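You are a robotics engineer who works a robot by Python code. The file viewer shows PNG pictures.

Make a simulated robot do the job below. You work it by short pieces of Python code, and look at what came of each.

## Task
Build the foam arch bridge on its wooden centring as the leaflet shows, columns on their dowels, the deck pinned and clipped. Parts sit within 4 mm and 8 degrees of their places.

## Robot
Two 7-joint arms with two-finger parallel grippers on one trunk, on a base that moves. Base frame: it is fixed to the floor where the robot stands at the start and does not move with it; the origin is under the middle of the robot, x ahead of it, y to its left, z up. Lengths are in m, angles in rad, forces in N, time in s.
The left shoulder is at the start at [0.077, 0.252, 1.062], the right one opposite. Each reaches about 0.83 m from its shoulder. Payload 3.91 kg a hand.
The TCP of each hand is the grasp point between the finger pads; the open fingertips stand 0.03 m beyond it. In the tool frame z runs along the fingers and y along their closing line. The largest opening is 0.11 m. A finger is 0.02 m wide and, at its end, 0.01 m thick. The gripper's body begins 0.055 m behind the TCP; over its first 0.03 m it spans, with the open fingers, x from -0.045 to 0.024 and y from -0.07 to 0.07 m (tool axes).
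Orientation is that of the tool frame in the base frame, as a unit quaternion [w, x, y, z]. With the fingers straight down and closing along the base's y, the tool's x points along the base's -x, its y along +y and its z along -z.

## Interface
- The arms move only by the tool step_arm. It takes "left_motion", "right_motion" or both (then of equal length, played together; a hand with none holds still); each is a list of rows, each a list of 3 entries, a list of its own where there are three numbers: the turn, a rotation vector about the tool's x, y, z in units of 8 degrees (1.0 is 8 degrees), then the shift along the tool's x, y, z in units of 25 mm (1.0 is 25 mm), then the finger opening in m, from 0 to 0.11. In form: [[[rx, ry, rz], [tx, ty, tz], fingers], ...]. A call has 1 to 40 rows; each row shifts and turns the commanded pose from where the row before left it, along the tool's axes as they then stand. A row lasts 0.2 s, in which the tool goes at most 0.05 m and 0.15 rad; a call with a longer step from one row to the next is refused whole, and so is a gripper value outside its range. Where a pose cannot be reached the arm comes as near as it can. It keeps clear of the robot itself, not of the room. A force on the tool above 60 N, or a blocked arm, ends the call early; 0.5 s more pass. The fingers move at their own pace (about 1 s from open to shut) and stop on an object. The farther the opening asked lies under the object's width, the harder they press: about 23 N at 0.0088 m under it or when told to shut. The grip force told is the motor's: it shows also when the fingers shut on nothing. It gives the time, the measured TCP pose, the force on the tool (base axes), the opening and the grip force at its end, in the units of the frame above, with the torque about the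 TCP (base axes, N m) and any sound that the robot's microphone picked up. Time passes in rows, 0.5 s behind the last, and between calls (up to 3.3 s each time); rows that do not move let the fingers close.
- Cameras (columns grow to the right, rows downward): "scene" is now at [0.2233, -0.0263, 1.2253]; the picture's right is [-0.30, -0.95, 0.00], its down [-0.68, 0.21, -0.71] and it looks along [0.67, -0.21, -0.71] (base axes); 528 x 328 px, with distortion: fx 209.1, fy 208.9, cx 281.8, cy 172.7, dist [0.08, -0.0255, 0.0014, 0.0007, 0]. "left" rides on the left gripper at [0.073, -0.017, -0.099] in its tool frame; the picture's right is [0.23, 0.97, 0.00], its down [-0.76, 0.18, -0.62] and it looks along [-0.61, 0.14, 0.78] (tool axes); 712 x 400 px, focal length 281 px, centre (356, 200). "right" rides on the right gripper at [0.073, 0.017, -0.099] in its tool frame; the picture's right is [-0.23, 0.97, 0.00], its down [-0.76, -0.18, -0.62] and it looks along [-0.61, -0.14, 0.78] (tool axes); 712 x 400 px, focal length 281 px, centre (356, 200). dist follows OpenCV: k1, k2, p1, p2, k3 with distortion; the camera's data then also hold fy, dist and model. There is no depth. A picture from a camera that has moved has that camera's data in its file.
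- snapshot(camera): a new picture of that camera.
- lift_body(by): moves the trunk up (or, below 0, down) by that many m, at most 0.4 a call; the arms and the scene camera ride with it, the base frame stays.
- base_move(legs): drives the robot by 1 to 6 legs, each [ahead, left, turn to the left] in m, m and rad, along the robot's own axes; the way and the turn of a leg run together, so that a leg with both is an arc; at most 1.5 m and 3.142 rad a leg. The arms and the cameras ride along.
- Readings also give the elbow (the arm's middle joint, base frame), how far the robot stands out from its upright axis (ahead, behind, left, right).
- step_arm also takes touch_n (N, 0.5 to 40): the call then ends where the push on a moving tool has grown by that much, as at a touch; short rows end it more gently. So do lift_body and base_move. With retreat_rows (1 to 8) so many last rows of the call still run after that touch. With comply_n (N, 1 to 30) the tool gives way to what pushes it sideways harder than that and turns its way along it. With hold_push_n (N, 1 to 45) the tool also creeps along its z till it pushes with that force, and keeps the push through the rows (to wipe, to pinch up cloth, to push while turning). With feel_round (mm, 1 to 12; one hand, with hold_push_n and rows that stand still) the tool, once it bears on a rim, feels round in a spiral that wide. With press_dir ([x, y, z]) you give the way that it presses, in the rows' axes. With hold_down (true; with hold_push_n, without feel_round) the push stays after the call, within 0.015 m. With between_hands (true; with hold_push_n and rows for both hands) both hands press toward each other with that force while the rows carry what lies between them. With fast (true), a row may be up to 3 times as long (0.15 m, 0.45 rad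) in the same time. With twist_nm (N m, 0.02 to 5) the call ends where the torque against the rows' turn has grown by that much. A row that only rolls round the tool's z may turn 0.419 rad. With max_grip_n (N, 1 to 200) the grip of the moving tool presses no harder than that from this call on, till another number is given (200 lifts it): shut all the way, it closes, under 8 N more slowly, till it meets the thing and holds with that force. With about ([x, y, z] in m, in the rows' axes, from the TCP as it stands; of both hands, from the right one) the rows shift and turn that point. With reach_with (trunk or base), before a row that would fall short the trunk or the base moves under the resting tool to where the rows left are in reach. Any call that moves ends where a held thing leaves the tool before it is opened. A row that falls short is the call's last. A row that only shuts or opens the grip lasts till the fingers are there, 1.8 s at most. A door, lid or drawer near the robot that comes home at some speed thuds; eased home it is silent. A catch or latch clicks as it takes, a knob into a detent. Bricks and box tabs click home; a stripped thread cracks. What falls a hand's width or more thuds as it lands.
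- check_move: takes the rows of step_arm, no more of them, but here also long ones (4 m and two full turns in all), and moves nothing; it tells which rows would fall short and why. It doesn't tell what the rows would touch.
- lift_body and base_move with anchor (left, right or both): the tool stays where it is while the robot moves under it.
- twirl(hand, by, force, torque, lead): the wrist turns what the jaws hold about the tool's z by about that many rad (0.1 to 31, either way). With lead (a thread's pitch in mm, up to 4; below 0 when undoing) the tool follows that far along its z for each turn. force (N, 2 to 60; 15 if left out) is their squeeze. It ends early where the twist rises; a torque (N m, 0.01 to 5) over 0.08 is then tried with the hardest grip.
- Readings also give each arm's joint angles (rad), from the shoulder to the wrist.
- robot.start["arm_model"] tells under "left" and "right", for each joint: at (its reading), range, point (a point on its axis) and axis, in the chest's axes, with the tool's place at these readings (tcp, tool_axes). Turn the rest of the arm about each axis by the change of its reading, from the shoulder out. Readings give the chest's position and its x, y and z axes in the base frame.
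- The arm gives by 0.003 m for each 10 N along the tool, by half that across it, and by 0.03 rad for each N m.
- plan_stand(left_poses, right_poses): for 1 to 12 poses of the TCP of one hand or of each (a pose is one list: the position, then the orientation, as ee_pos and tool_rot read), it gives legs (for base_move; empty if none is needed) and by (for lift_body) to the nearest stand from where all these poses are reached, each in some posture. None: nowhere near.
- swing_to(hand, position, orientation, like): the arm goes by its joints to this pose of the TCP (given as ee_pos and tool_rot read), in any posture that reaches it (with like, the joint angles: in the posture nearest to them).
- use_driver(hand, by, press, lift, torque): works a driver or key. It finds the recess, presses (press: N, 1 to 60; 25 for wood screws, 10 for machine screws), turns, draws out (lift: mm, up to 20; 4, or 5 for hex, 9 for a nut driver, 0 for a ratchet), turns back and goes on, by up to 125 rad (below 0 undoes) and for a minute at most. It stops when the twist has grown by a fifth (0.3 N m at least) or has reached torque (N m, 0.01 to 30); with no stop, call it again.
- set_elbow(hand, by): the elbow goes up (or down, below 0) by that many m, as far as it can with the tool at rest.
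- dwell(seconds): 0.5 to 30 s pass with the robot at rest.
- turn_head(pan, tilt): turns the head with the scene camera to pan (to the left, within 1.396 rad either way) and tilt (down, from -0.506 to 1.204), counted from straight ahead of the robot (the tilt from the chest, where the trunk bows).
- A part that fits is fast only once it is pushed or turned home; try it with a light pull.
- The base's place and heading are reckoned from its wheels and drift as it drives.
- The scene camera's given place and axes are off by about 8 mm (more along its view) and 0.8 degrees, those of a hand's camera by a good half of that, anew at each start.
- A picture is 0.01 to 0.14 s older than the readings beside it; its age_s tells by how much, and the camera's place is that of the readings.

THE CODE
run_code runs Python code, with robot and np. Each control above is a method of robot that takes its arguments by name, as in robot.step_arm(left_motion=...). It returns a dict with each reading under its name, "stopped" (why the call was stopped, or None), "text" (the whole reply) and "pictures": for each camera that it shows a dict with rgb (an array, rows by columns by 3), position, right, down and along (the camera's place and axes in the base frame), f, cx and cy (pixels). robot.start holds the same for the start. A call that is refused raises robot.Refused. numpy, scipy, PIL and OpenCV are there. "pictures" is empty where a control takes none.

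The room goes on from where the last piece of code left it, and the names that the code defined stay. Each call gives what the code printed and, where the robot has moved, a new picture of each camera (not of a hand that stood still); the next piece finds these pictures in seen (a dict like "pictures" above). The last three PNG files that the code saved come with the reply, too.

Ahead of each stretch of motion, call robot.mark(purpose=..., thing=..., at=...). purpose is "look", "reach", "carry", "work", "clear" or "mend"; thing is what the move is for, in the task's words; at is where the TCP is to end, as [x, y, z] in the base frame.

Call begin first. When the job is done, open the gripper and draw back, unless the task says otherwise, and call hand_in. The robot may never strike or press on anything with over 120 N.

Request:
begin()

```text
The code runs in /workdir/runs/start0.
t: 0.0
left_ee_pos: [0.5578, 0.2594, 1.0175]
left_tool_rot: [0.0, -0.001, 1.0, 0.0]
left_ft_force: [-0.2, 0.0, 0.4]
left_moment: [0.01, 0.02, -0.02]
left_opening: 0.1101
left_grip_force: 0.1
left_joint angles: [2.145, 0.7, -1.138, 1.534, 1.564, -2.011, 0.836]
left_elbow: [0.3497, 0.4453, 1.0783]
right_ee_pos: [0.2777, -0.439, 1.0178]
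right_tool_rot: [0.0, 0.0, 1.0, 0.0]
right_ft_force: [-0.5, 0.4, -0.1]
right_moment: [0.0, -0.03, -0.01]
right_opening: 0.1101
right_grip_force: 0.1
right_joint angles: [1.433, 2.004, -0.499, 2.323, -1.086, 1.67, -2.646]
right_elbow: [-0.0041, -0.5581, 1.1649]
trunk travel left (down, up): [-0.325, 0.189]
robot x, y, heading: [-0.0011, 0.0012, 0.002]
stands out: [0.611, 0.311, 0.524, 0.638]
chest position: [0.0598, -0.0001, 1.073]
chest axes: [[0.8457, 0.0, -0.5337], [0.0, 1.0, 0.0], [0.5337, 0.0, 0.8457]]
head pan, tilt: [-0.302, 0.787]
at 0 s; pictures: scene, right, left
```

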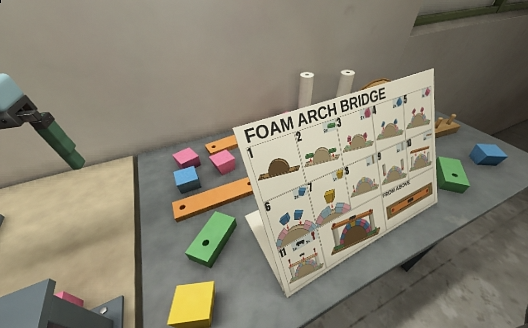

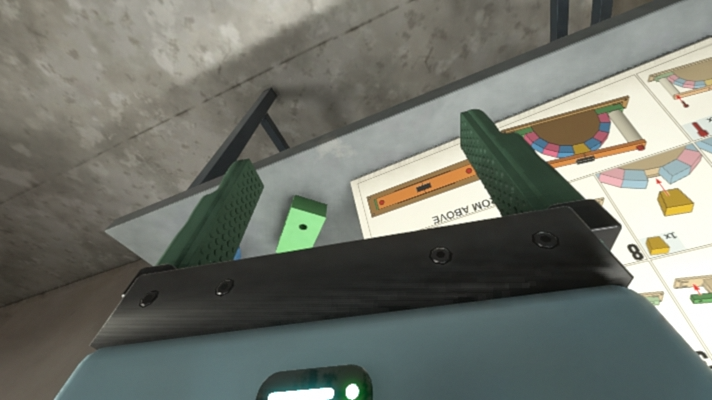

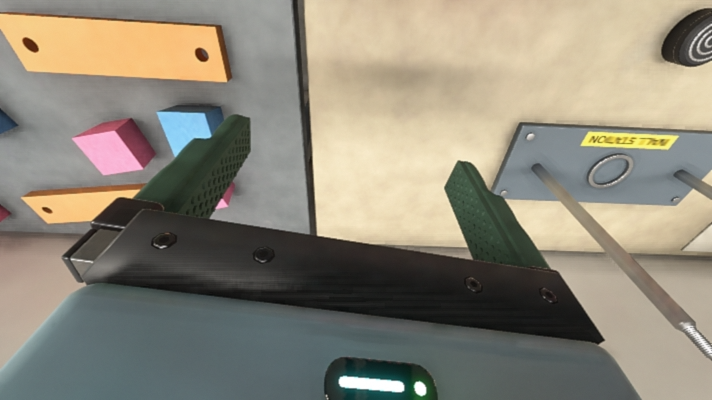

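```python
import numpy as np, cv2
from PIL import Image
st=robot.start
print(st.keys())
for k,v in st['pictures'].items():
    print(k,{a:(b if a!='rgb' else b.shape) for a,b in v.items()})
print(st['arm_model'])
def save(img,name,s=1,crop=None):
    if crop is not None:
        x0,y0,x1,y1=crop; img=img[y0:y1,x0:x1]
    im=Image.fromarray(np.ascontiguousarray(img))
    if s!=1: im=im.resize((int(im.width*s),int(im.height*s)),Image.LANCZOS)
    im.save(name)
save(st['pictures']['scene']['rgb'],'a.png',5,(220,60,460,310))
save(st['pictures']['scene']['rgb'],'b.png',3)
```

```text
dict_keys(['stopped', 'text', 't', 'left_ee_pos', 'left_tool_rot', 'left_ft_force', 'left_moment', 'left_opening', 'left_grip_force', 'left_joint angles', 'left_elbow', 'right_ee_pos', 'right_tool_rot', 'right_ft_force', 'right_moment', 'right_opening', 'right_grip_force', 'right_joint angles', 'right_elbow', 'trunk travel left (down, up)', 'robot x, y, heading', 'stands out', 'chest position', 'chest axes', 'head pan, tilt', 'pictures', 'arm_model'])
scene {'position': array([ 0.2233, -0.0263,  1.2253]), 'right': array([-0.2966, -0.955 ,  0.    ]), 'down': array([-0.6764,  0.2101, -0.7059]), 'along': array([ 0.6742, -0.2094, -0.7083]), 'f': 209.1, 'cx': 281.8, 'cy': 172.7, 'fy': 208.9, 'dist': array([ 0.08  , -0.0255,  0.0014,  0.0007,  0.    ]), 'model': 'radial', 'age_s': 0.022, 'rgb': (328, 528, 3)}
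right {'position': array([ 0.2037, -0.4231,  1.1172]), 'right': array([ 2.279e-01,  9.737e-01, -8.000e-04]), 'down': array([ 0.7614, -0.1777,  0.6235]), 'along': array([ 0.607 , -0.1427, -0.7818]), 'f': 280.8, 'cx': 356.0, 'cy': 200.0, 'age_s': 0.038, 'rgb': (400, 712, 3)}
left {'position': array([0.4844, 0.2411, 1.1164]), 'right': array([-2.292e-01,  9.733e-01, -8.000e-04]), 'down': array([0.7614, 0.1798, 0.6228]), 'along': array([ 0.6063,  0.1421, -0.7824]), 'f': 280.8, 'cx': 356.0, 'cy': 200.0, 'age_s': 0.05, 'rgb': (400, 712, 3)}
{'left': {'at': [2.14414, 0.6997, -1.13848, 1.53449, 1.56312, -2.0101, 0.83584], 'range': [[-1.15192, 2.96706], [-0.40143, 2.56563], [-2.56563, 2.56563], [0.03491, 2.51327], [-2.86234, 2.86234], [-2.00713, 2.00713], [-3.00197, 3.00197]], 'point': [[0.02, 0.182, 0.0], [0.02, 0.252, 0.0], [0.0842, 0.3163, 0.0414], [0.2418, 0.4455, 0.1582], [0.289, 0.3996, 0.2371], [0.349, 0.2594, 0.38], [0.3783, 0.2594, 0.3335]], 'axis': [[0.0, -1.0, 0.0], [-0.5425, 0.0, 0.8401], [-0.6427, -0.6439, -0.4151], [0.7192, -0.3206, -0.6164], [-0.2871, 0.6708, -0.6838], [-0.6271, -0.6712, -0.3952], [-0.5333, 0.0002, 0.8459]], 'slides': [False, False, False, False, False, False, False], 'tcp': [0.4503, 0.2594, 0.2193], 'tool_axes': [[-0.8459, -0.0009, -0.5333], [-0.0007, 1.0, -0.0006], [0.5333, -0.0002, -0.8459]]}, 'right': {'at': [1.43204, 2.00346, -0.49986, 2.32234, -1.08612, 1.67098, -2.64644], 'range': [[-1.15192, 2.96706], [-0.40143, 2.56563], [-2.56563, 2.56563], [0.03491, 2.51327], [-2.86234, 2.86234], [-2.00713, 2.00713], [-3.00197, 3.00197]], 'point': [[0.02, -0.182, 0.0], [0.02, -0.252, 0.0], [-0.0215, -0.3426, 0.0058], [-0.1016, -0.5602, 0.0436], [-0.0319, -0.5377, 0.1156], [0.1116, -0.4389, 0.2309], [0.141, -0.4389, 0.1844]], 'axis': [[0.0, -1.0, 0.0], [-0.1383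, 0.0, -0.9904], [-0.4153, -0.9078, 0.058], [-0.7229, 0.3681, 0.5848], [0.6871, 0.4729, 0.5516], [-0.4019, 0.8798, -0.2537], [0.5336, -0.0001, -0.8457]], 'slides': [False, False, False, False, False, False, False], 'tcp': [0.213, -0.4389, 0.0702], 'tool_axes': [[-0.8457, -0.0001, -0.5336], [0.0, 1.0, -0.0001], [0.5336, -0.0001, -0.8457]]}}
at 0 s; pictures: a.png, b.png
```

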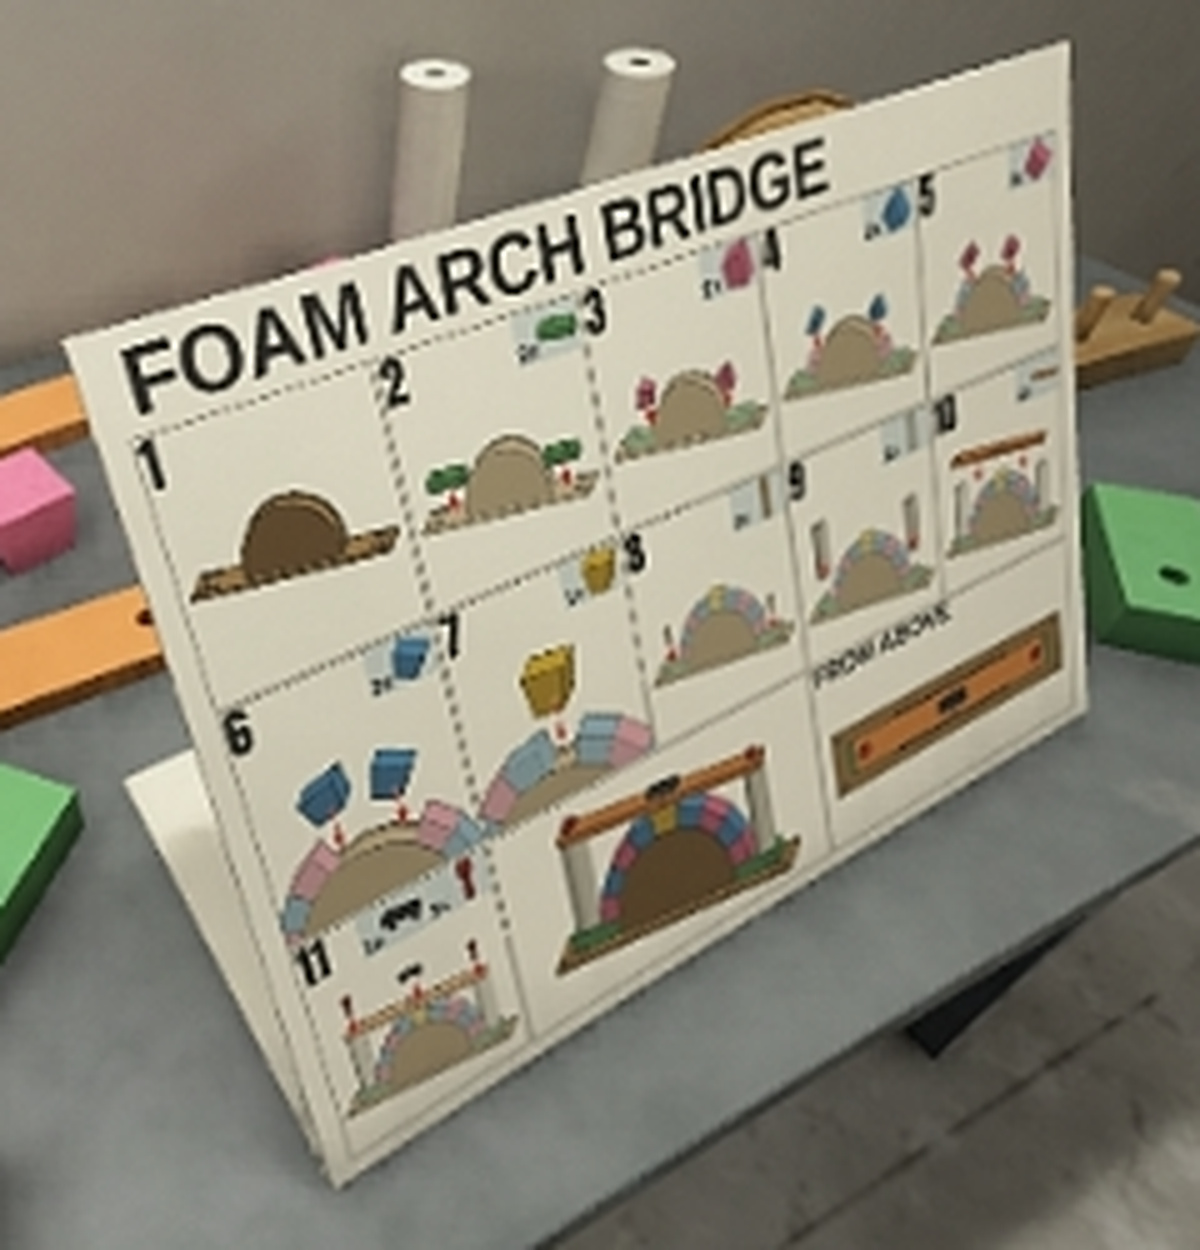

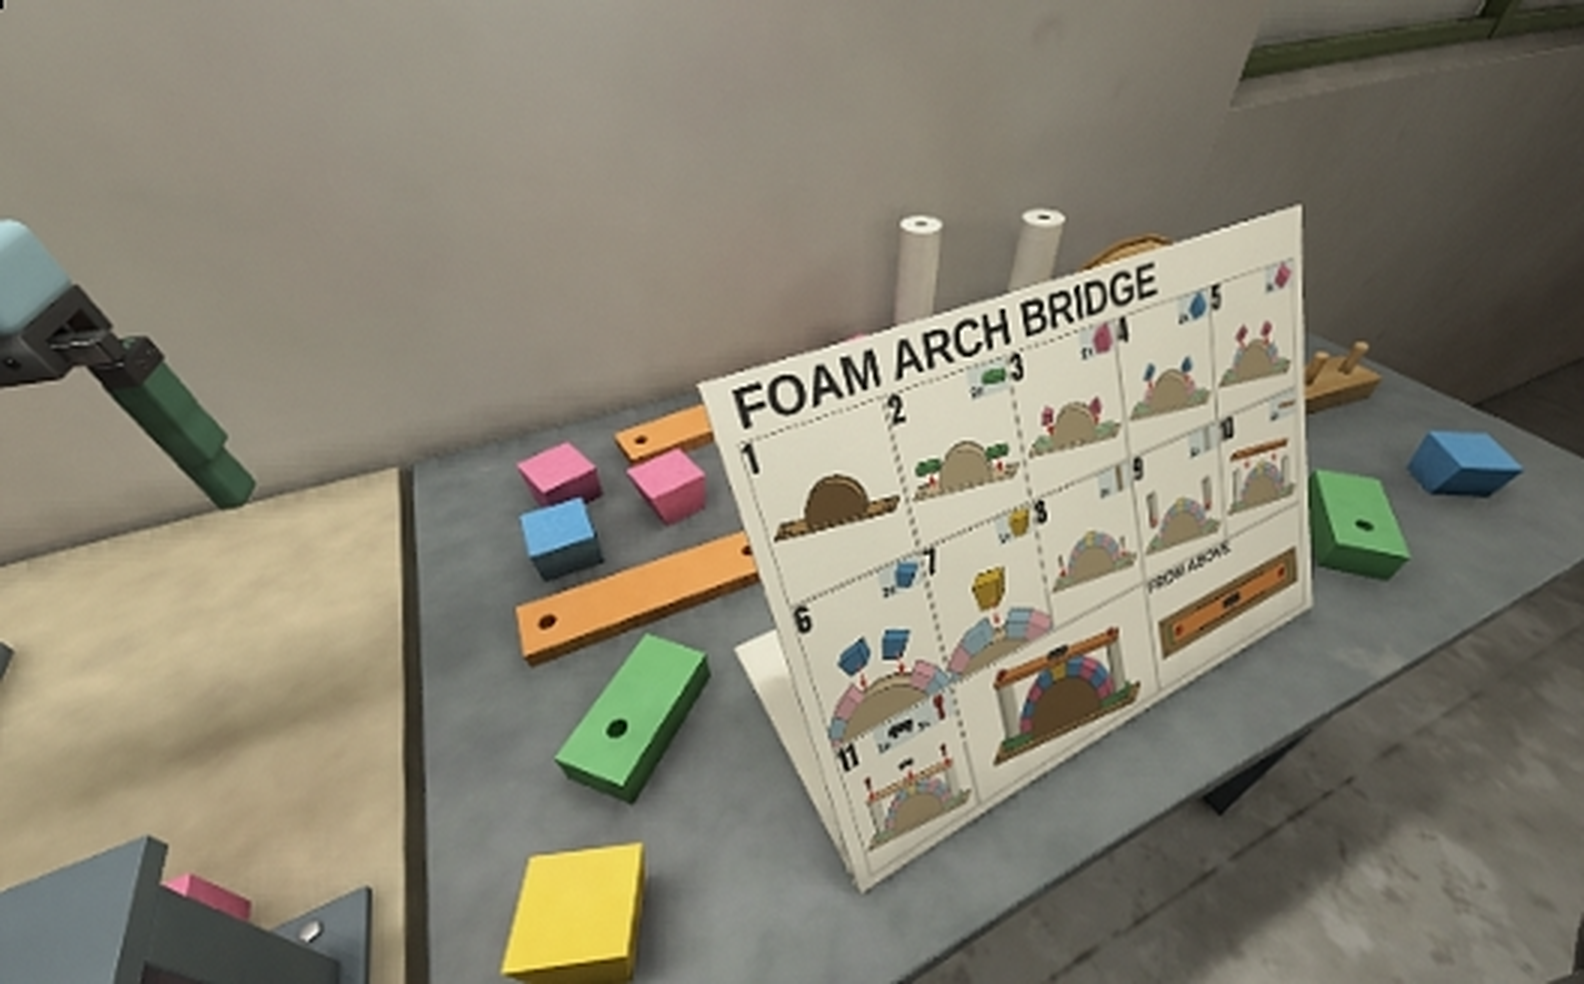

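```python
from scipy.spatial.transform import Rotation as Rot
np.set_printoptions(precision=4,suppress=True,linewidth=160)
def camR(c): return np.array([c['right'],c['down'],c['along']]).T
def ray(c,u,v):
    if 'dist' in c and c['dist'] is not None:
        K=np.array([[c['f'],0,c['cx']],[0,c.get('fy',c['f']),c['cy']],[0,0,1]])
        x,y=cv2.undistortPointsIter(np.array([[[u,v]]],float),K,np.array(c['dist']),None,None,(3,100,1e-9))[0,0]
    else:
        x,y=(u-c['cx'])/c['f'],(v-c['cy'])/c['f']
    d=camR(c)@np.array([x,y,1]); return np.array(c['position']),d/np.linalg.norm(d)
def proj(c,P):
    P=np.atleast_2d(np.array(P,float)); q=(P-c['position'])@camR(c)
    x=q[:,0]/q[:,2]; y=q[:,1]/q[:,2]
    if 'dist' in c and c['dist'] is not None:
        k1,k2,p1,p2,k3=c['dist']; r2=x*x+y*y; a=1+k1*r2+k2*r2**2+k3*r2**3
        x,y=x*a+2*p1*x*y+p2*(r2+2*x*x), y*a+p1*(r2+2*y*y)+2*p2*x*y
    return np.stack([c['f']*x+c['cx'],c.get('fy',c['f'])*y+c['cy']],1)
def onz(c,u,v,z):
    o,d=ray(c,u,v); return o+d*(z-o[2])/d[2]
def tri(*obs):
    A=np.zeros((3,3));b=np.zeros(3);rs=[]
    for c,u,v in obs:
        o,d=ray(c,u,v); M=np.eye(3)-np.outer(d,d); A+=M;b+=M@o;rs.append((o,M))
    P=np.linalg.solve(A,b); return P,[round(float(np.linalg.norm(M@(P-o))),4) for o,M in rs]
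P0=st['pictures']
print(tri((P0['scene'],182.3,207),(P0['left'],202,55)))
print(tri((P0['scene'],250,183.5),(P0['left'],30,44)))
print(tri((P0['scene'],213.5,146.5),(P0['left'],47,210)))
print(tri((P0['scene'],454.5,175),(P0['right'],303,227)))
save(P0['right']['rgb'][::-1,::-1],'a.png',2.5)
save(P0['left']['rgb'][::-1,::-1],'b.png',2.5)
```

```text
(array([0.5765, 0.109 , 0.8141]), [0.0009, 0.0009])
(array([ 0.6072, -0.0564,  0.8078]), [0.0002, 0.0002])
(array([0.6945, 0.0114, 0.909 ]), [0.0209, 0.0209])
(array([ 0.4628, -0.5626,  0.8262]), [0.0017, 0.0017])
at 0 s; pictures: a.png, b.png
```

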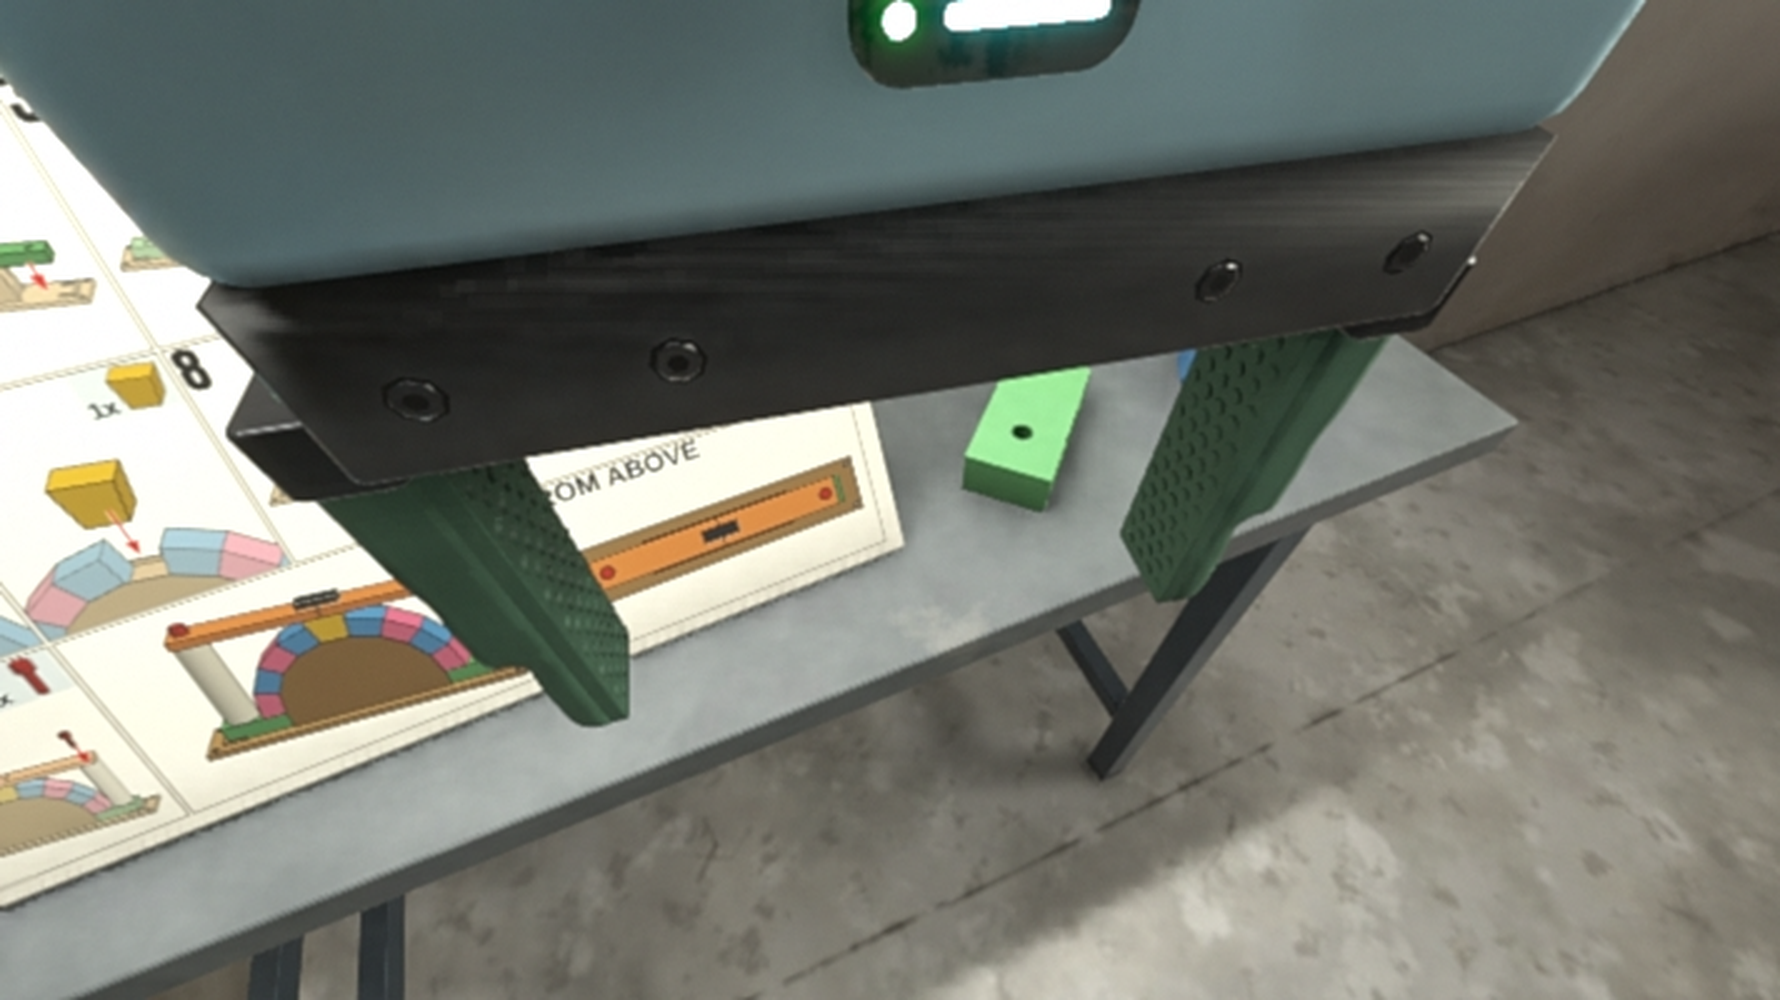

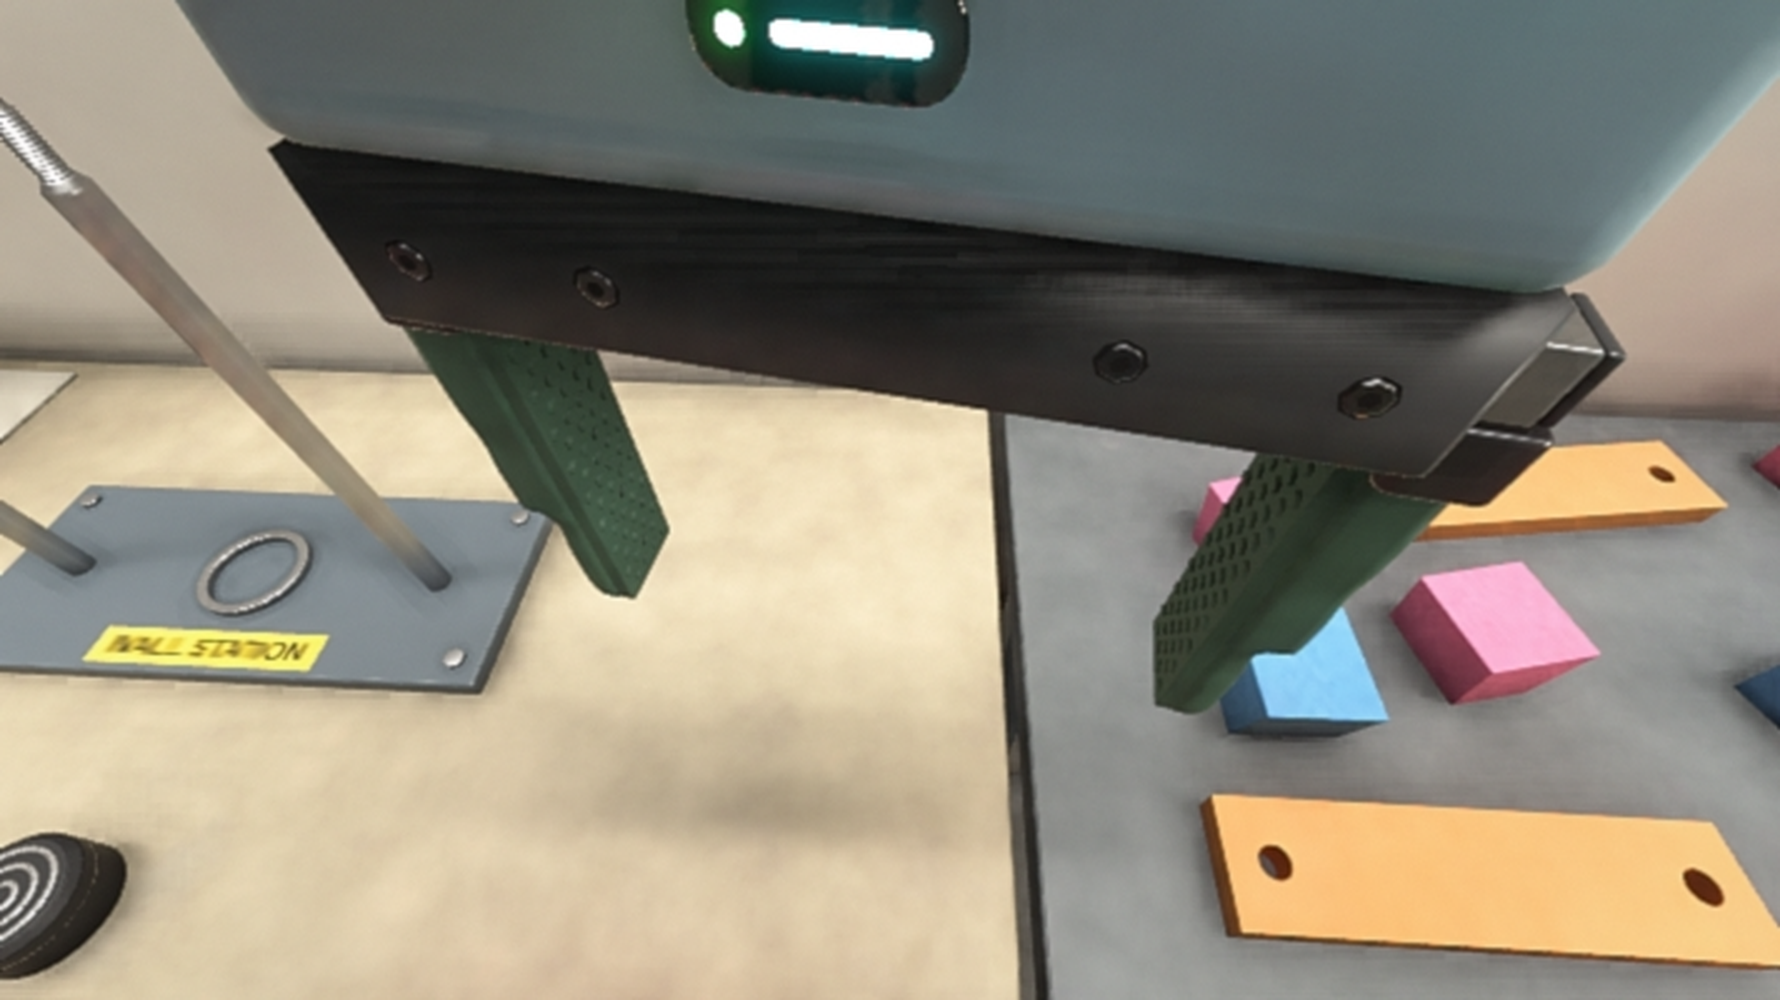

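```python
c=P0['scene']
for n,(u,v) in dict(leafBL=(287.5,296.5),leafBR=(437,203),leafBackL=(245,216.5),tabFL=(300,327),tabFR=(527,189),tabBR=(440,113),tabBL=(138,155),tabL2=(143,327),yellow=(191,305),green=(211,238),green2=(452,172),blue=(488,154),rack=(447,127),plank2=(213.5,146.5)).items():
    print(n,onz(c,u,v,0.80))
c=P0['right']
print(onz(c,105,230,0.8),onz(c,351,181,0.8))
print(tri((P0['scene'],437,203),(P0['right'],351,181)))
A=onz(P0['scene'],287.5,296.5,.8);B=onz(P0['scene'],437,203,.8)
e=(B-A)/np.linalg.norm(B-A)
for (u,v),Q in (((233,128),A),((434,68),B)):
    o,d=ray(P0['scene'],u,v); t=((Q-o)@e)/(d@e); print(o+t*d)
```

```text
leafBL [ 0.3284 -0.0695  0.8   ]
leafBR [ 0.4172 -0.4817  0.8   ]
leafBackL [ 0.5143 -0.0256  0.8   ]
tabFL [ 0.2823 -0.0754  0.8   ]
tabFR [ 0.3904 -0.7259  0.8   ]
tabBR [ 0.7573 -0.823   0.8   ]
tabBL [0.831  0.2428 0.8   ]
tabL2 [0.3603 0.1649 0.8   ]
yellow [0.3675 0.0928 0.8   ]
green [0.4831 0.0535 0.8   ]
green2 [ 0.4916 -0.6032  0.8   ]
blue [ 0.522  -0.7635  0.8   ]
rack [ 0.6734 -0.7705  0.8   ]
plank2 [0.8091 0.0243 0.8   ]
[ 0.4189 -0.8813  0.8   ] [ 0.416  -0.4801  0.8   ]
(array([ 0.4161, -0.4801,  0.801 ]), [0.0007, 0.0007])
[ 0.4842 -0.0359  1.0611]
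[ 0.567  -0.4494  1.0655]
at 0 s; pictures: none, as the robot has not moved
```

```python
robot.mark(purpose='look',thing='wooden centring and parts',at=[0.278,-0.439,1.2])
r=robot.lift_body(by=0.185); print(r['text'])
S1=robot.snapshot(camera='scene'); print(S1.keys())
```

```text
t: 3.0
left_ee_pos: [0.5578, 0.2588, 1.2002]
left_tool_rot: [-0.004, 0.0, 1.0, -0.001]
left_ft_force: [0.0, 0.1, 0.0]
left_moment: [-0.03, -0.01, 0.03]
left_opening: 0.1101
left_grip_force: 0.0
left_joint angles: [1.707, 0.515, -1.087, 1.161, 1.365, -2.009, 0.6]
left_elbow: [0.3098, 0.3906, 1.269]
right_ee_pos: [0.2786, -0.4383, 1.2022]
right_tool_rot: [-0.002, 0.0, 1.0, 0.002]
right_ft_force: [0.4, 0.4, -0.8]
right_moment: [-0.03, 0.01, -0.03]
right_opening: 0.1101
right_grip_force: 0.1
right_joint angles: [1.073, 1.562, -0.459, 2.154, -1.297, 1.962, -2.496]
right_elbow: [0.0359, -0.5841, 1.2697]
trunk travel left (down, up): [-0.51, 0.004]
robot x, y, heading: [-0.001, 0.0012, 0.002]
stands out: [0.612, 0.28, 0.472, 0.651]
chest position: [-0.0126, -0.0001, 1.2597]
chest axes: [[0.9897, 0.0, -0.143], [-0.0001, 1.0, -0.0002], [0.143, 0.0002, 0.9897]]
head pan, tilt: [-0.3, 0.787]
dict_keys(['stopped', 'text', 'taken', 'pictures'])
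at 3 s; pictures: scene, right, left
```

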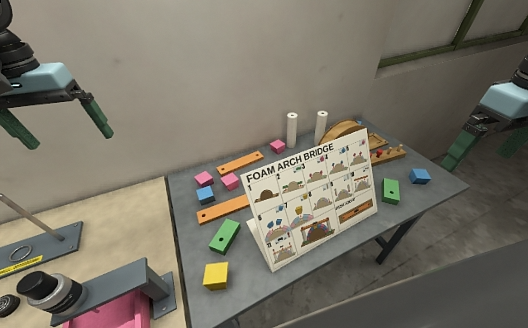

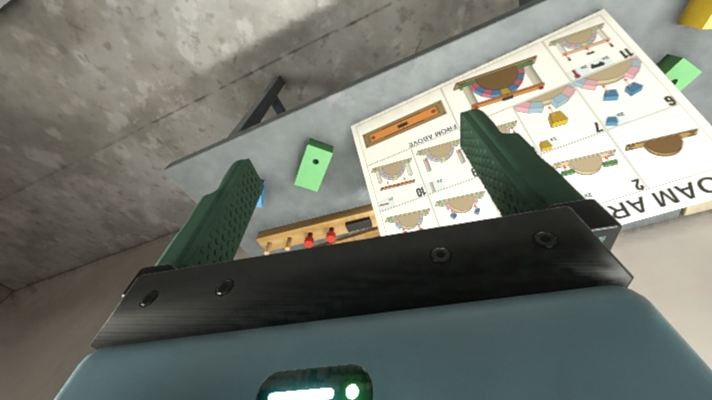

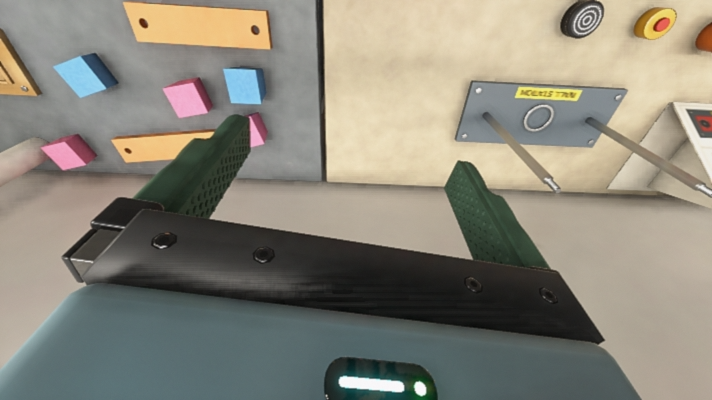

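```python
P1=dict(seen)
print({k:v for k,v in P1['scene'].items() if k!='rgb'})
save(P1['scene']['rgb'],'a.png',5,(160,90,480,310))
save(P1['right']['rgb'][::-1,::-1],'b.png',3,(0,130,560,400))
save(P1['left']['rgb'][::-1,::-1],'c.png',4,(362,160,712,400))
```

```text
{'position': array([ 0.1012, -0.026 ,  1.4342]), 'right': array([-0.2964, -0.9551,  0.0004]), 'down': array([-0.6769,  0.2098, -0.7055]), 'along': array([ 0.6737, -0.2094, -0.7087]), 'f': 209.1, 'cx': 281.8, 'cy': 172.7, 'fy': 208.9, 'dist': array([ 0.08  , -0.0255,  0.0014,  0.0007,  0.    ]), 'model': 'radial', 'age_s': 0.043}
at 3 s; pictures: a.png, b.png, c.png
```

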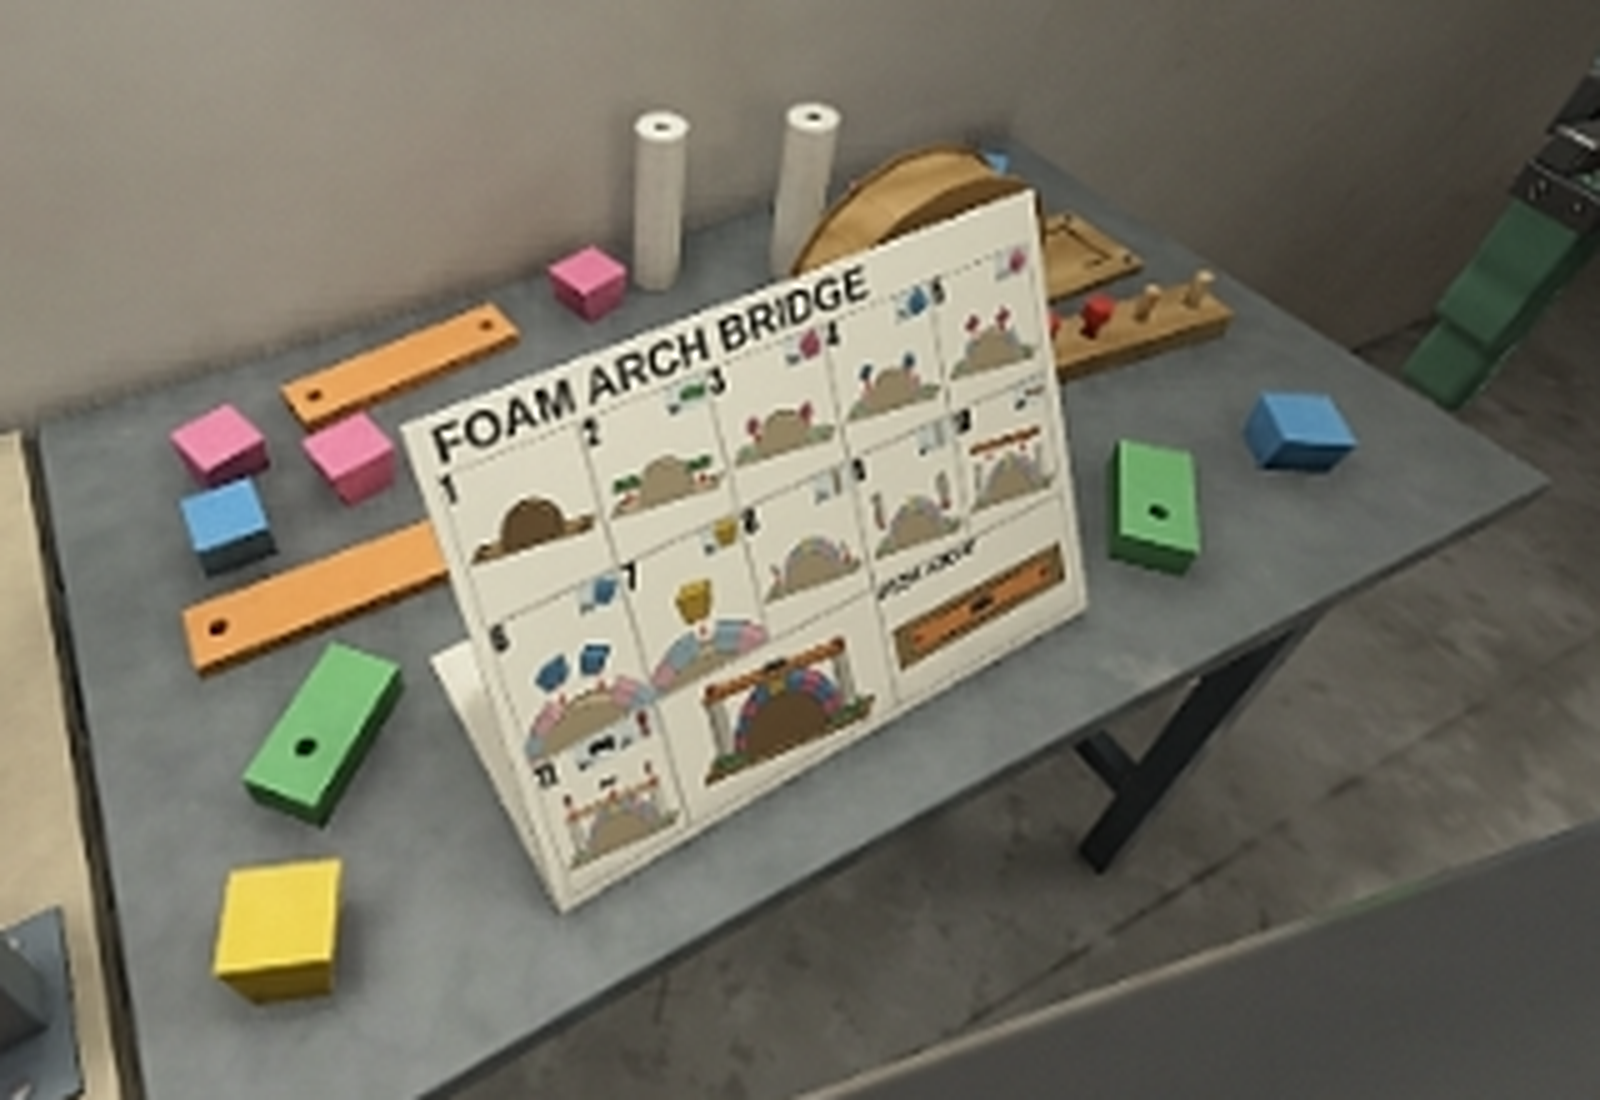

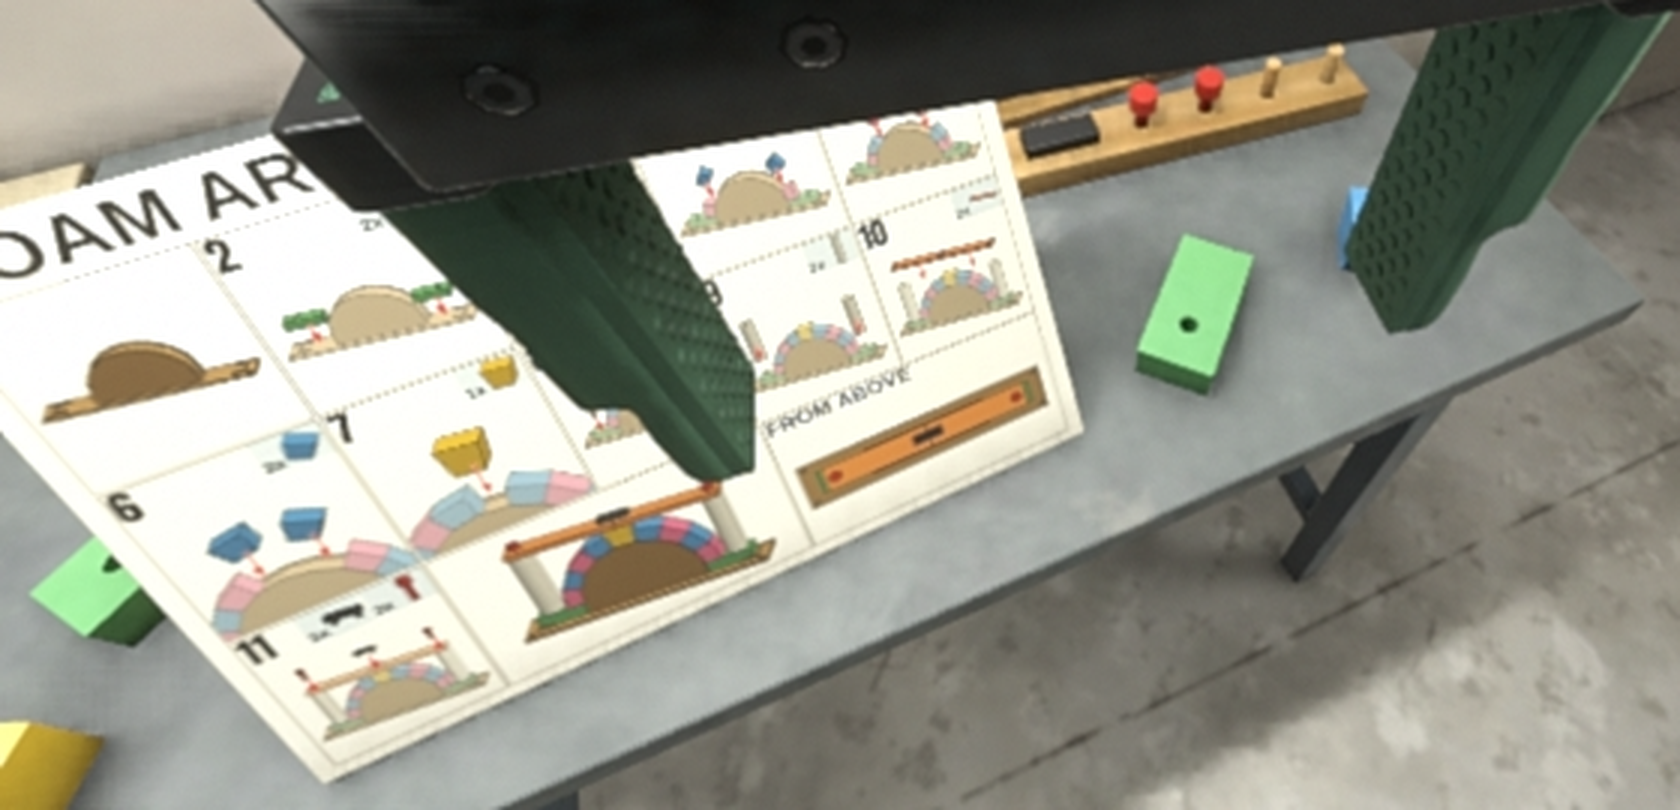

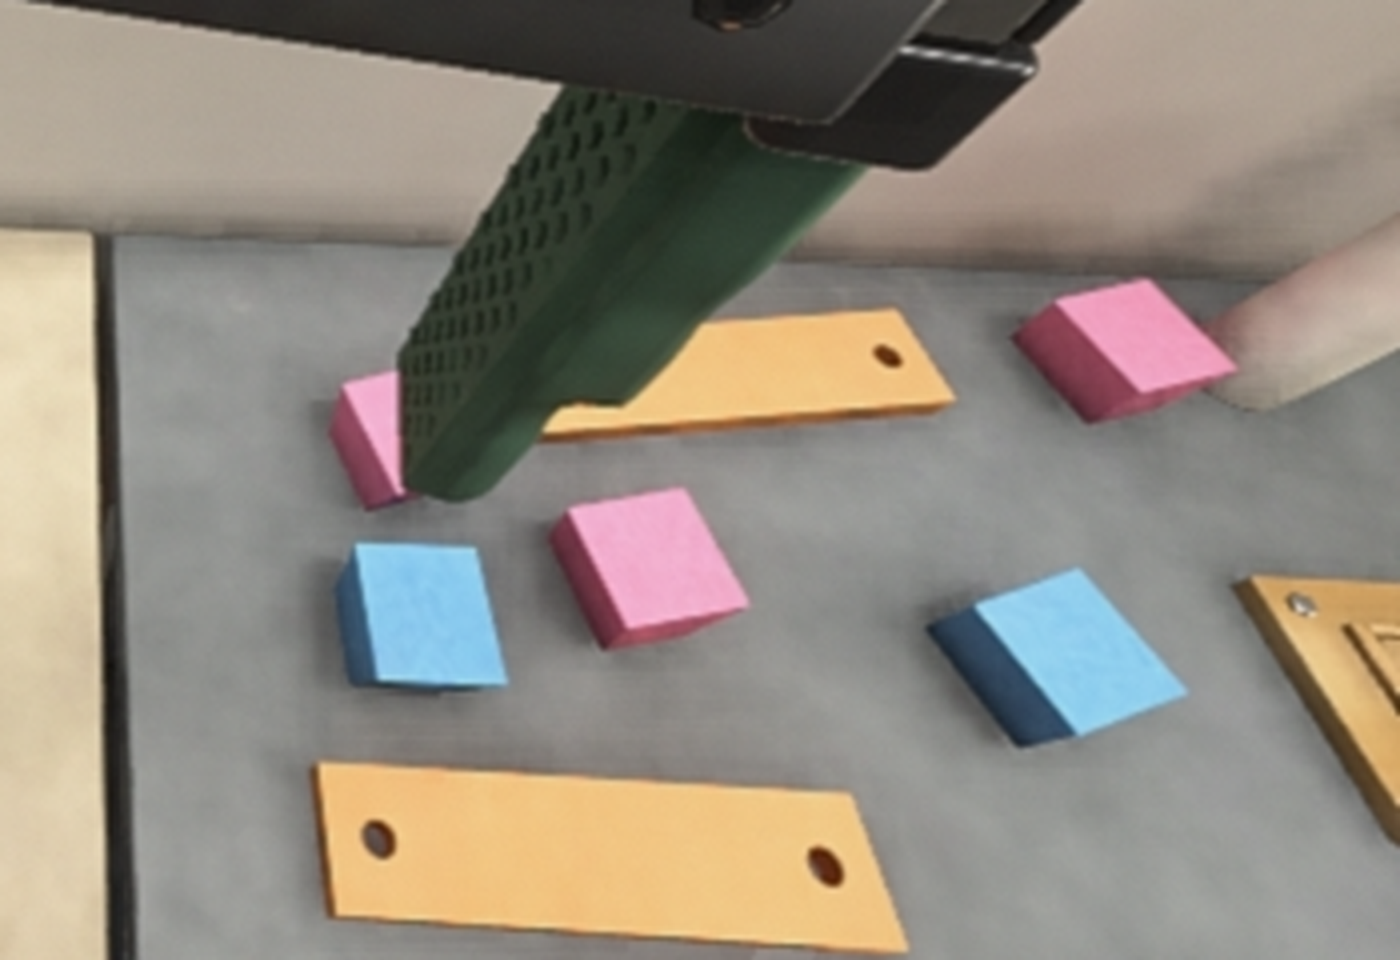

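```python
c=P1['scene']
def s5(x,y): return (160+x/5-0.4,90+y/5-0.4)
pts=dict(tabFR=(1550,485,.8),tabBR=(1000,135,.8),tabBL=(40,430,.8),tabF=(440,1090,.8),tabL=(145,1095,.8),baseFR=(1142,265,.81),baseBR=(1070,213,.81),rackR=(1232,312,.82),col1=(658,283,.8),col2=(795,270,.8),
 pinkA=(220,438,.835),pinkB=(348,443,.835),pinkC=(588,267,.835),blueA=(225,510,.835),blueR=(1300,420,.835),blueBack=(995,162,.835),yellow=(280,915,.84),greenL=(305,747,.825),greenR=(1158,511,.825),
 plank1a=(218,628,.81),plank2a=(314,395,.81),plank2b=(485,325,.81),leafBL=(563,913,.8),leafBR=(1087,607,.8))
for n,(x,y,z) in pts.items(): print(n,onz(c,*s5(x,y),z))
print('leafTL',tri((P0['scene'],233,128),(c,*s5(402,427))))
print('leafTR',tri((P0['scene'],434,68),(c,*s5(1032,190))))
print('col1',tri((P0['scene'],306.7,74.3),(c,*s5(661,127))))
print('col2',tri((P0['scene'],347.6,72),(c,*s5(813,117))))
l=P1['left']
def l4(x,y): return (711-(362+x/4-.375),399-(160+y/4-.375))
print('baseBL',onz(l,*l4(1252,576),.81),'screw',onz(l,*l4(1302,604),.81))
print('blueM',onz(l,*l4(1078,652),.835))
print(tri((l,*l4(888,356)),(c,*s5(485,325))),tri((l,*l4(378,838)),(c,*s5(218,628)),(P0['scene'],182.3,207),(P0['left'],202,55)))
rr=P1['right']
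def r3(x,y): return (711-(x/3-.33),399-(130+y/3-.33))
for n,(x,y,z) in dict(clip=(1060,132,.83),pin1=(1143,95,.85),pin2=(1208,79,.85),dow1=(1272,62,.85),dow2=(1335,48,.85)).items(): print(n,onz(rr,*r3(x,y),z))
print(tri((rr,*r3(1335,48)),(c,*s5(1205,275))),tri((rr,*r3(1208,79)),(c,*s5(1100,304))))
```

```text
tabFR [ 0.419  -0.8818  0.8   ]
tabBR [ 1.0061 -0.7735  0.8   ]
tabBL [0.8283 0.2432 0.8   ]
tabF [0.2649 0.0147 0.8   ]
tabL [0.3094 0.1571 0.8   ]
baseFR [ 0.7392 -0.7589  0.81  ]
baseBR [ 0.8356 -0.7459  0.81  ]
rackR [ 0.6461 -0.7775  0.82  ]
col1 [ 0.8654 -0.3116  0.8   ]
col2 [ 0.8445 -0.4476  0.8   ]
pinkA [0.738  0.0972 0.835 ]
pinkB [0.7029 0.0031 0.835 ]
pinkC [ 0.8657 -0.2409  0.835 ]
blueA [0.6613 0.0969 0.835 ]
blueR [ 0.507  -0.7169  0.835 ]
blueBack [ 0.9104 -0.6985  0.835 ]
yellow [0.3584 0.0794 0.84  ]
greenL [0.4601 0.0605 0.825 ]
greenR [ 0.4656 -0.563   0.825 ]
plank1a [0.5769 0.1113 0.81  ]
plank2a [0.7934 0.0246 0.81  ]
plank2b [ 0.8413 -0.1345  0.81  ]
leafBL [ 0.3274 -0.0675  0.8   ]
leafBR [ 0.4198 -0.4804  0.8   ]
leafTL (array([ 0.4695, -0.0349,  1.0704]), [0.0004, 0.0004])
leafTR (array([ 0.5593, -0.4399,  1.069 ]), [0.0, 0.0])
col1 (array([ 0.8662, -0.3086,  0.9685]), [0.0, 0.0])
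col2 (array([ 0.8438, -0.4407,  0.9674]), [0.0001, 0.0001])
baseBL [ 0.7634 -0.2576  0.81  ] screw [ 0.755 -0.273  0.81 ]
blueM [ 0.7004 -0.1522  0.835 ]
(array([ 0.8446, -0.135 ,  0.8072]), [0.0001, 0.0001]) (array([0.5764, 0.1093, 0.8136]), [0.0014, 0.0023, 0.0004, 0.0013])
clip [ 0.6454 -0.5191  0.83  ]
pin1 [ 0.65   -0.5856  0.85  ]
pin2 [ 0.6554 -0.6398  0.85  ]
dow1 [ 0.6622 -0.6956  0.85  ]
dow2 [ 0.6661 -0.7512  0.85  ]
(array([ 0.6659, -0.7505,  0.8518]), [0.0012, 0.0012]) (array([ 0.6567, -0.6398,  0.852 ]), [0.0023, 0.0023])
at 3 s; pictures: none, as the robot has not moved
```

```python
robot.mark(purpose='look',thing='floor beside the table',at=[0.278,-0.439,1.2])
r=robot.turn_head(pan=-1.0,tilt=1.0)
P2=robot.snapshot(camera='scene')['pictures']['scene']
print({k:v for k,v in P2.items() if k!='rgb'})
save(P2['rgb'],'a.png',3)
```

```text
{'position': array([ 0.0565, -0.0633,  1.4167]), 'right': array([-0.8415, -0.5403,  0.    ]), 'down': array([-0.4551,  0.7087, -0.539 ]), 'along': array([ 0.2912, -0.4536, -0.8423]), 'f': 209.1, 'cx': 281.8, 'cy': 172.7, 'fy': 208.9, 'dist': array([ 0.08  , -0.0255,  0.0014,  0.0007,  0.    ]), 'model': 'radial', 'age_s': 0.016}
at 4 s; pictures: scene, a.png
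```

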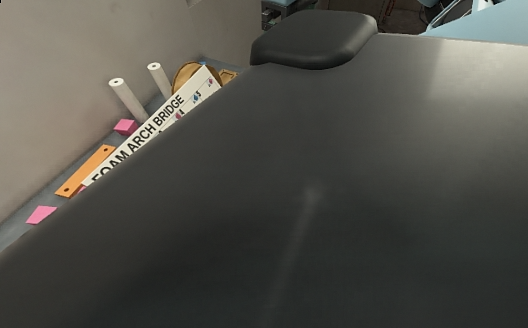

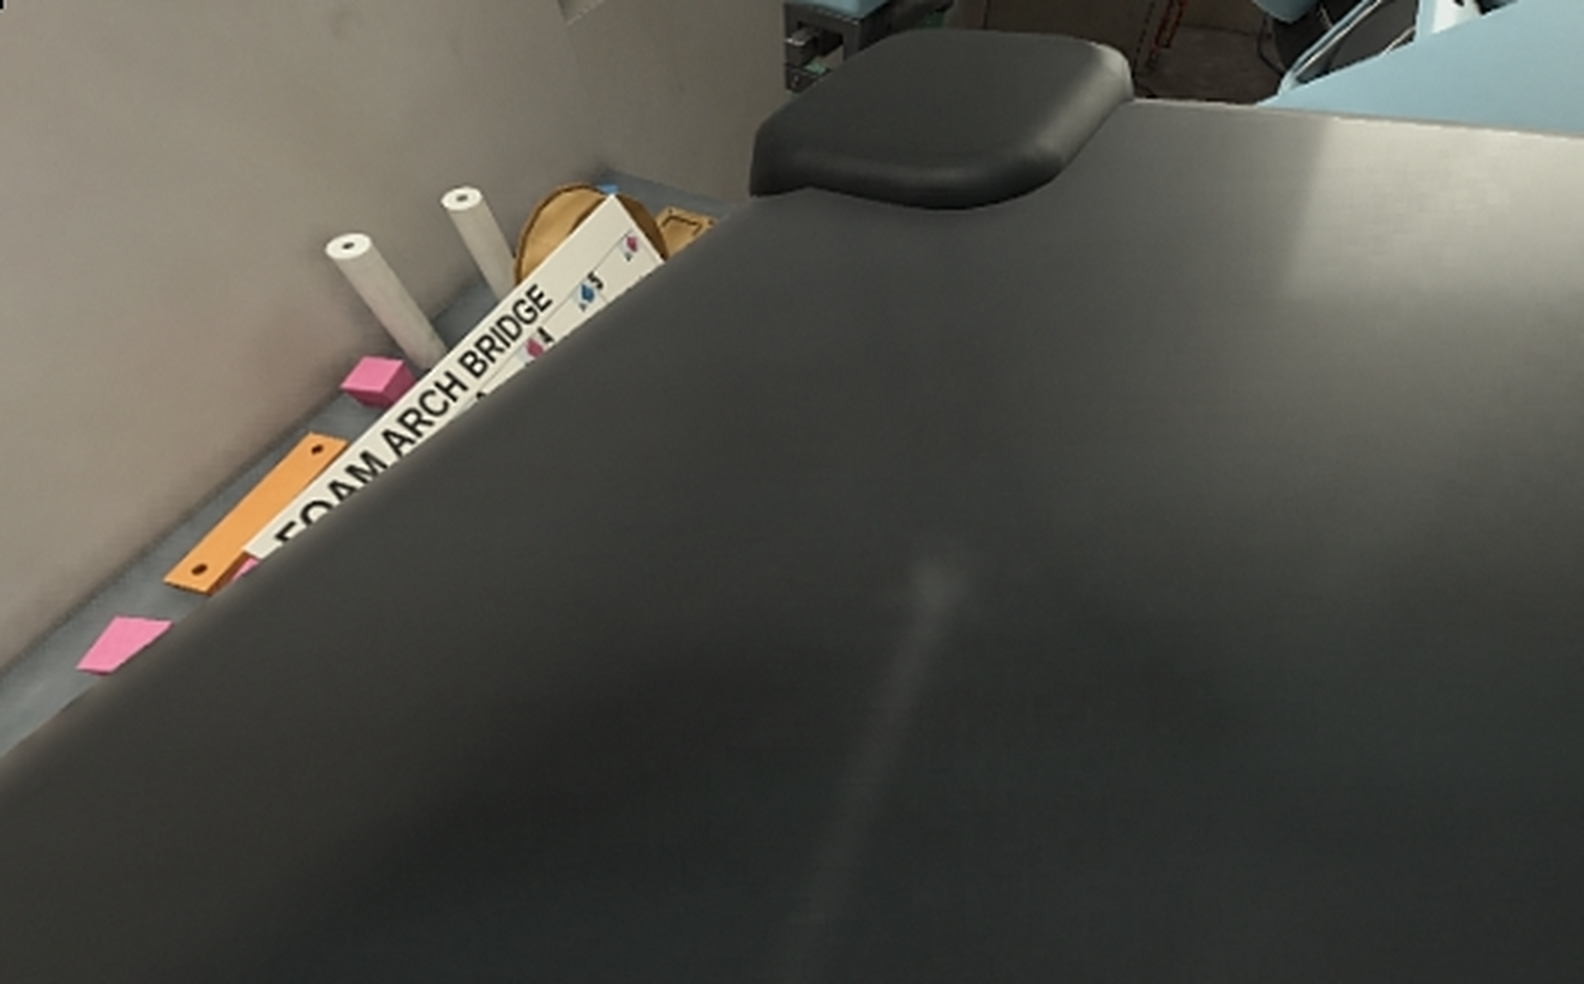

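```python
ang=np.radians(9.75)
def uv(P): P=np.array(P); return np.array([P[0]*np.cos(ang)+P[1]*np.sin(ang),-P[0]*np.sin(ang)+P[1]*np.cos(ang),P[2]])
c=P0['right']
for p in ((560,35),(558,0),(603,15),(603,0),(271,90),(190,185),(265,120),(283,148)):
    print(p,uv(onz(c,*p,0.0)),uv(onz(c,*p,0.4)),uv(onz(c,*p,0.7)))
print(uv(tri((P0['right'],271,90),(P1['right'],279,77),(P0['scene'],406,270))[0]))
c=P1['scene']
print(uv(onz(c,380,263,0)),uv(onz(c,238,322,0.0)),uv(onz(c,238,322,0.5)))
save(np.clip(P1['scene']['rgb'].astype(float)*2.2,0,255).astype(np.uint8),'a.png',4,(150,180,528,328))
save(np.clip(P0['right']['rgb'].astype(float)*1.6,0,255).astype(np.uint8)[::-1,::-1],'b.png',2.5,(0,200,712,400))
save(np.clip(P1['right']['rgb'].astype(float)*1.6,0,255).astype(np.uint8)[::-1,::-1],'c.png',2.5,(0,200,712,400))
```

```text
(560, 35) [0.551  0.1363 0.    ] [ 0.3999 -0.0742  0.4   ] [ 0.2866 -0.232   0.7   ]
(558, 0) [0.4399 0.1276 0.    ] [ 0.3286 -0.0797  0.4   ] [ 0.2452 -0.2352  0.7   ]
(603, 15) [0.543  0.2667 0.    ] [0.3948 0.0096 0.4   ] [ 0.2837 -0.1833  0.7   ]
(603, 0) [0.4968 0.262  0.    ] [0.3651 0.0065 0.4   ] [ 0.2664 -0.1851  0.7   ]
(271, 90) [ 0.3186 -0.8905  0.    ] [ 0.2508 -0.7333  0.4   ] [ 0.1999 -0.6154  0.7   ]
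(190, 185) [ 0.5478 -1.5098  0.    ] [ 0.3979 -1.1309  0.4   ] [ 0.2855 -0.8467  0.7   ]
(265, 120) [ 0.4117 -0.9818  0.    ] [ 0.3105 -0.7919  0.4   ] [ 0.2346 -0.6495  0.7   ]
(283, 148) [ 0.5518 -0.9827  0.    ] [ 0.4005 -0.7925  0.4   ] [ 0.287  -0.6499  0.7   ]
[ 0.3212 -0.899  -0.0215]
[ 0.3186 -0.8881 -0.    ] [0.4376 0.055  0.    ] [0.3183 0.0209 0.5   ]
at 4 s; pictures: a.png, b.png, c.png
```

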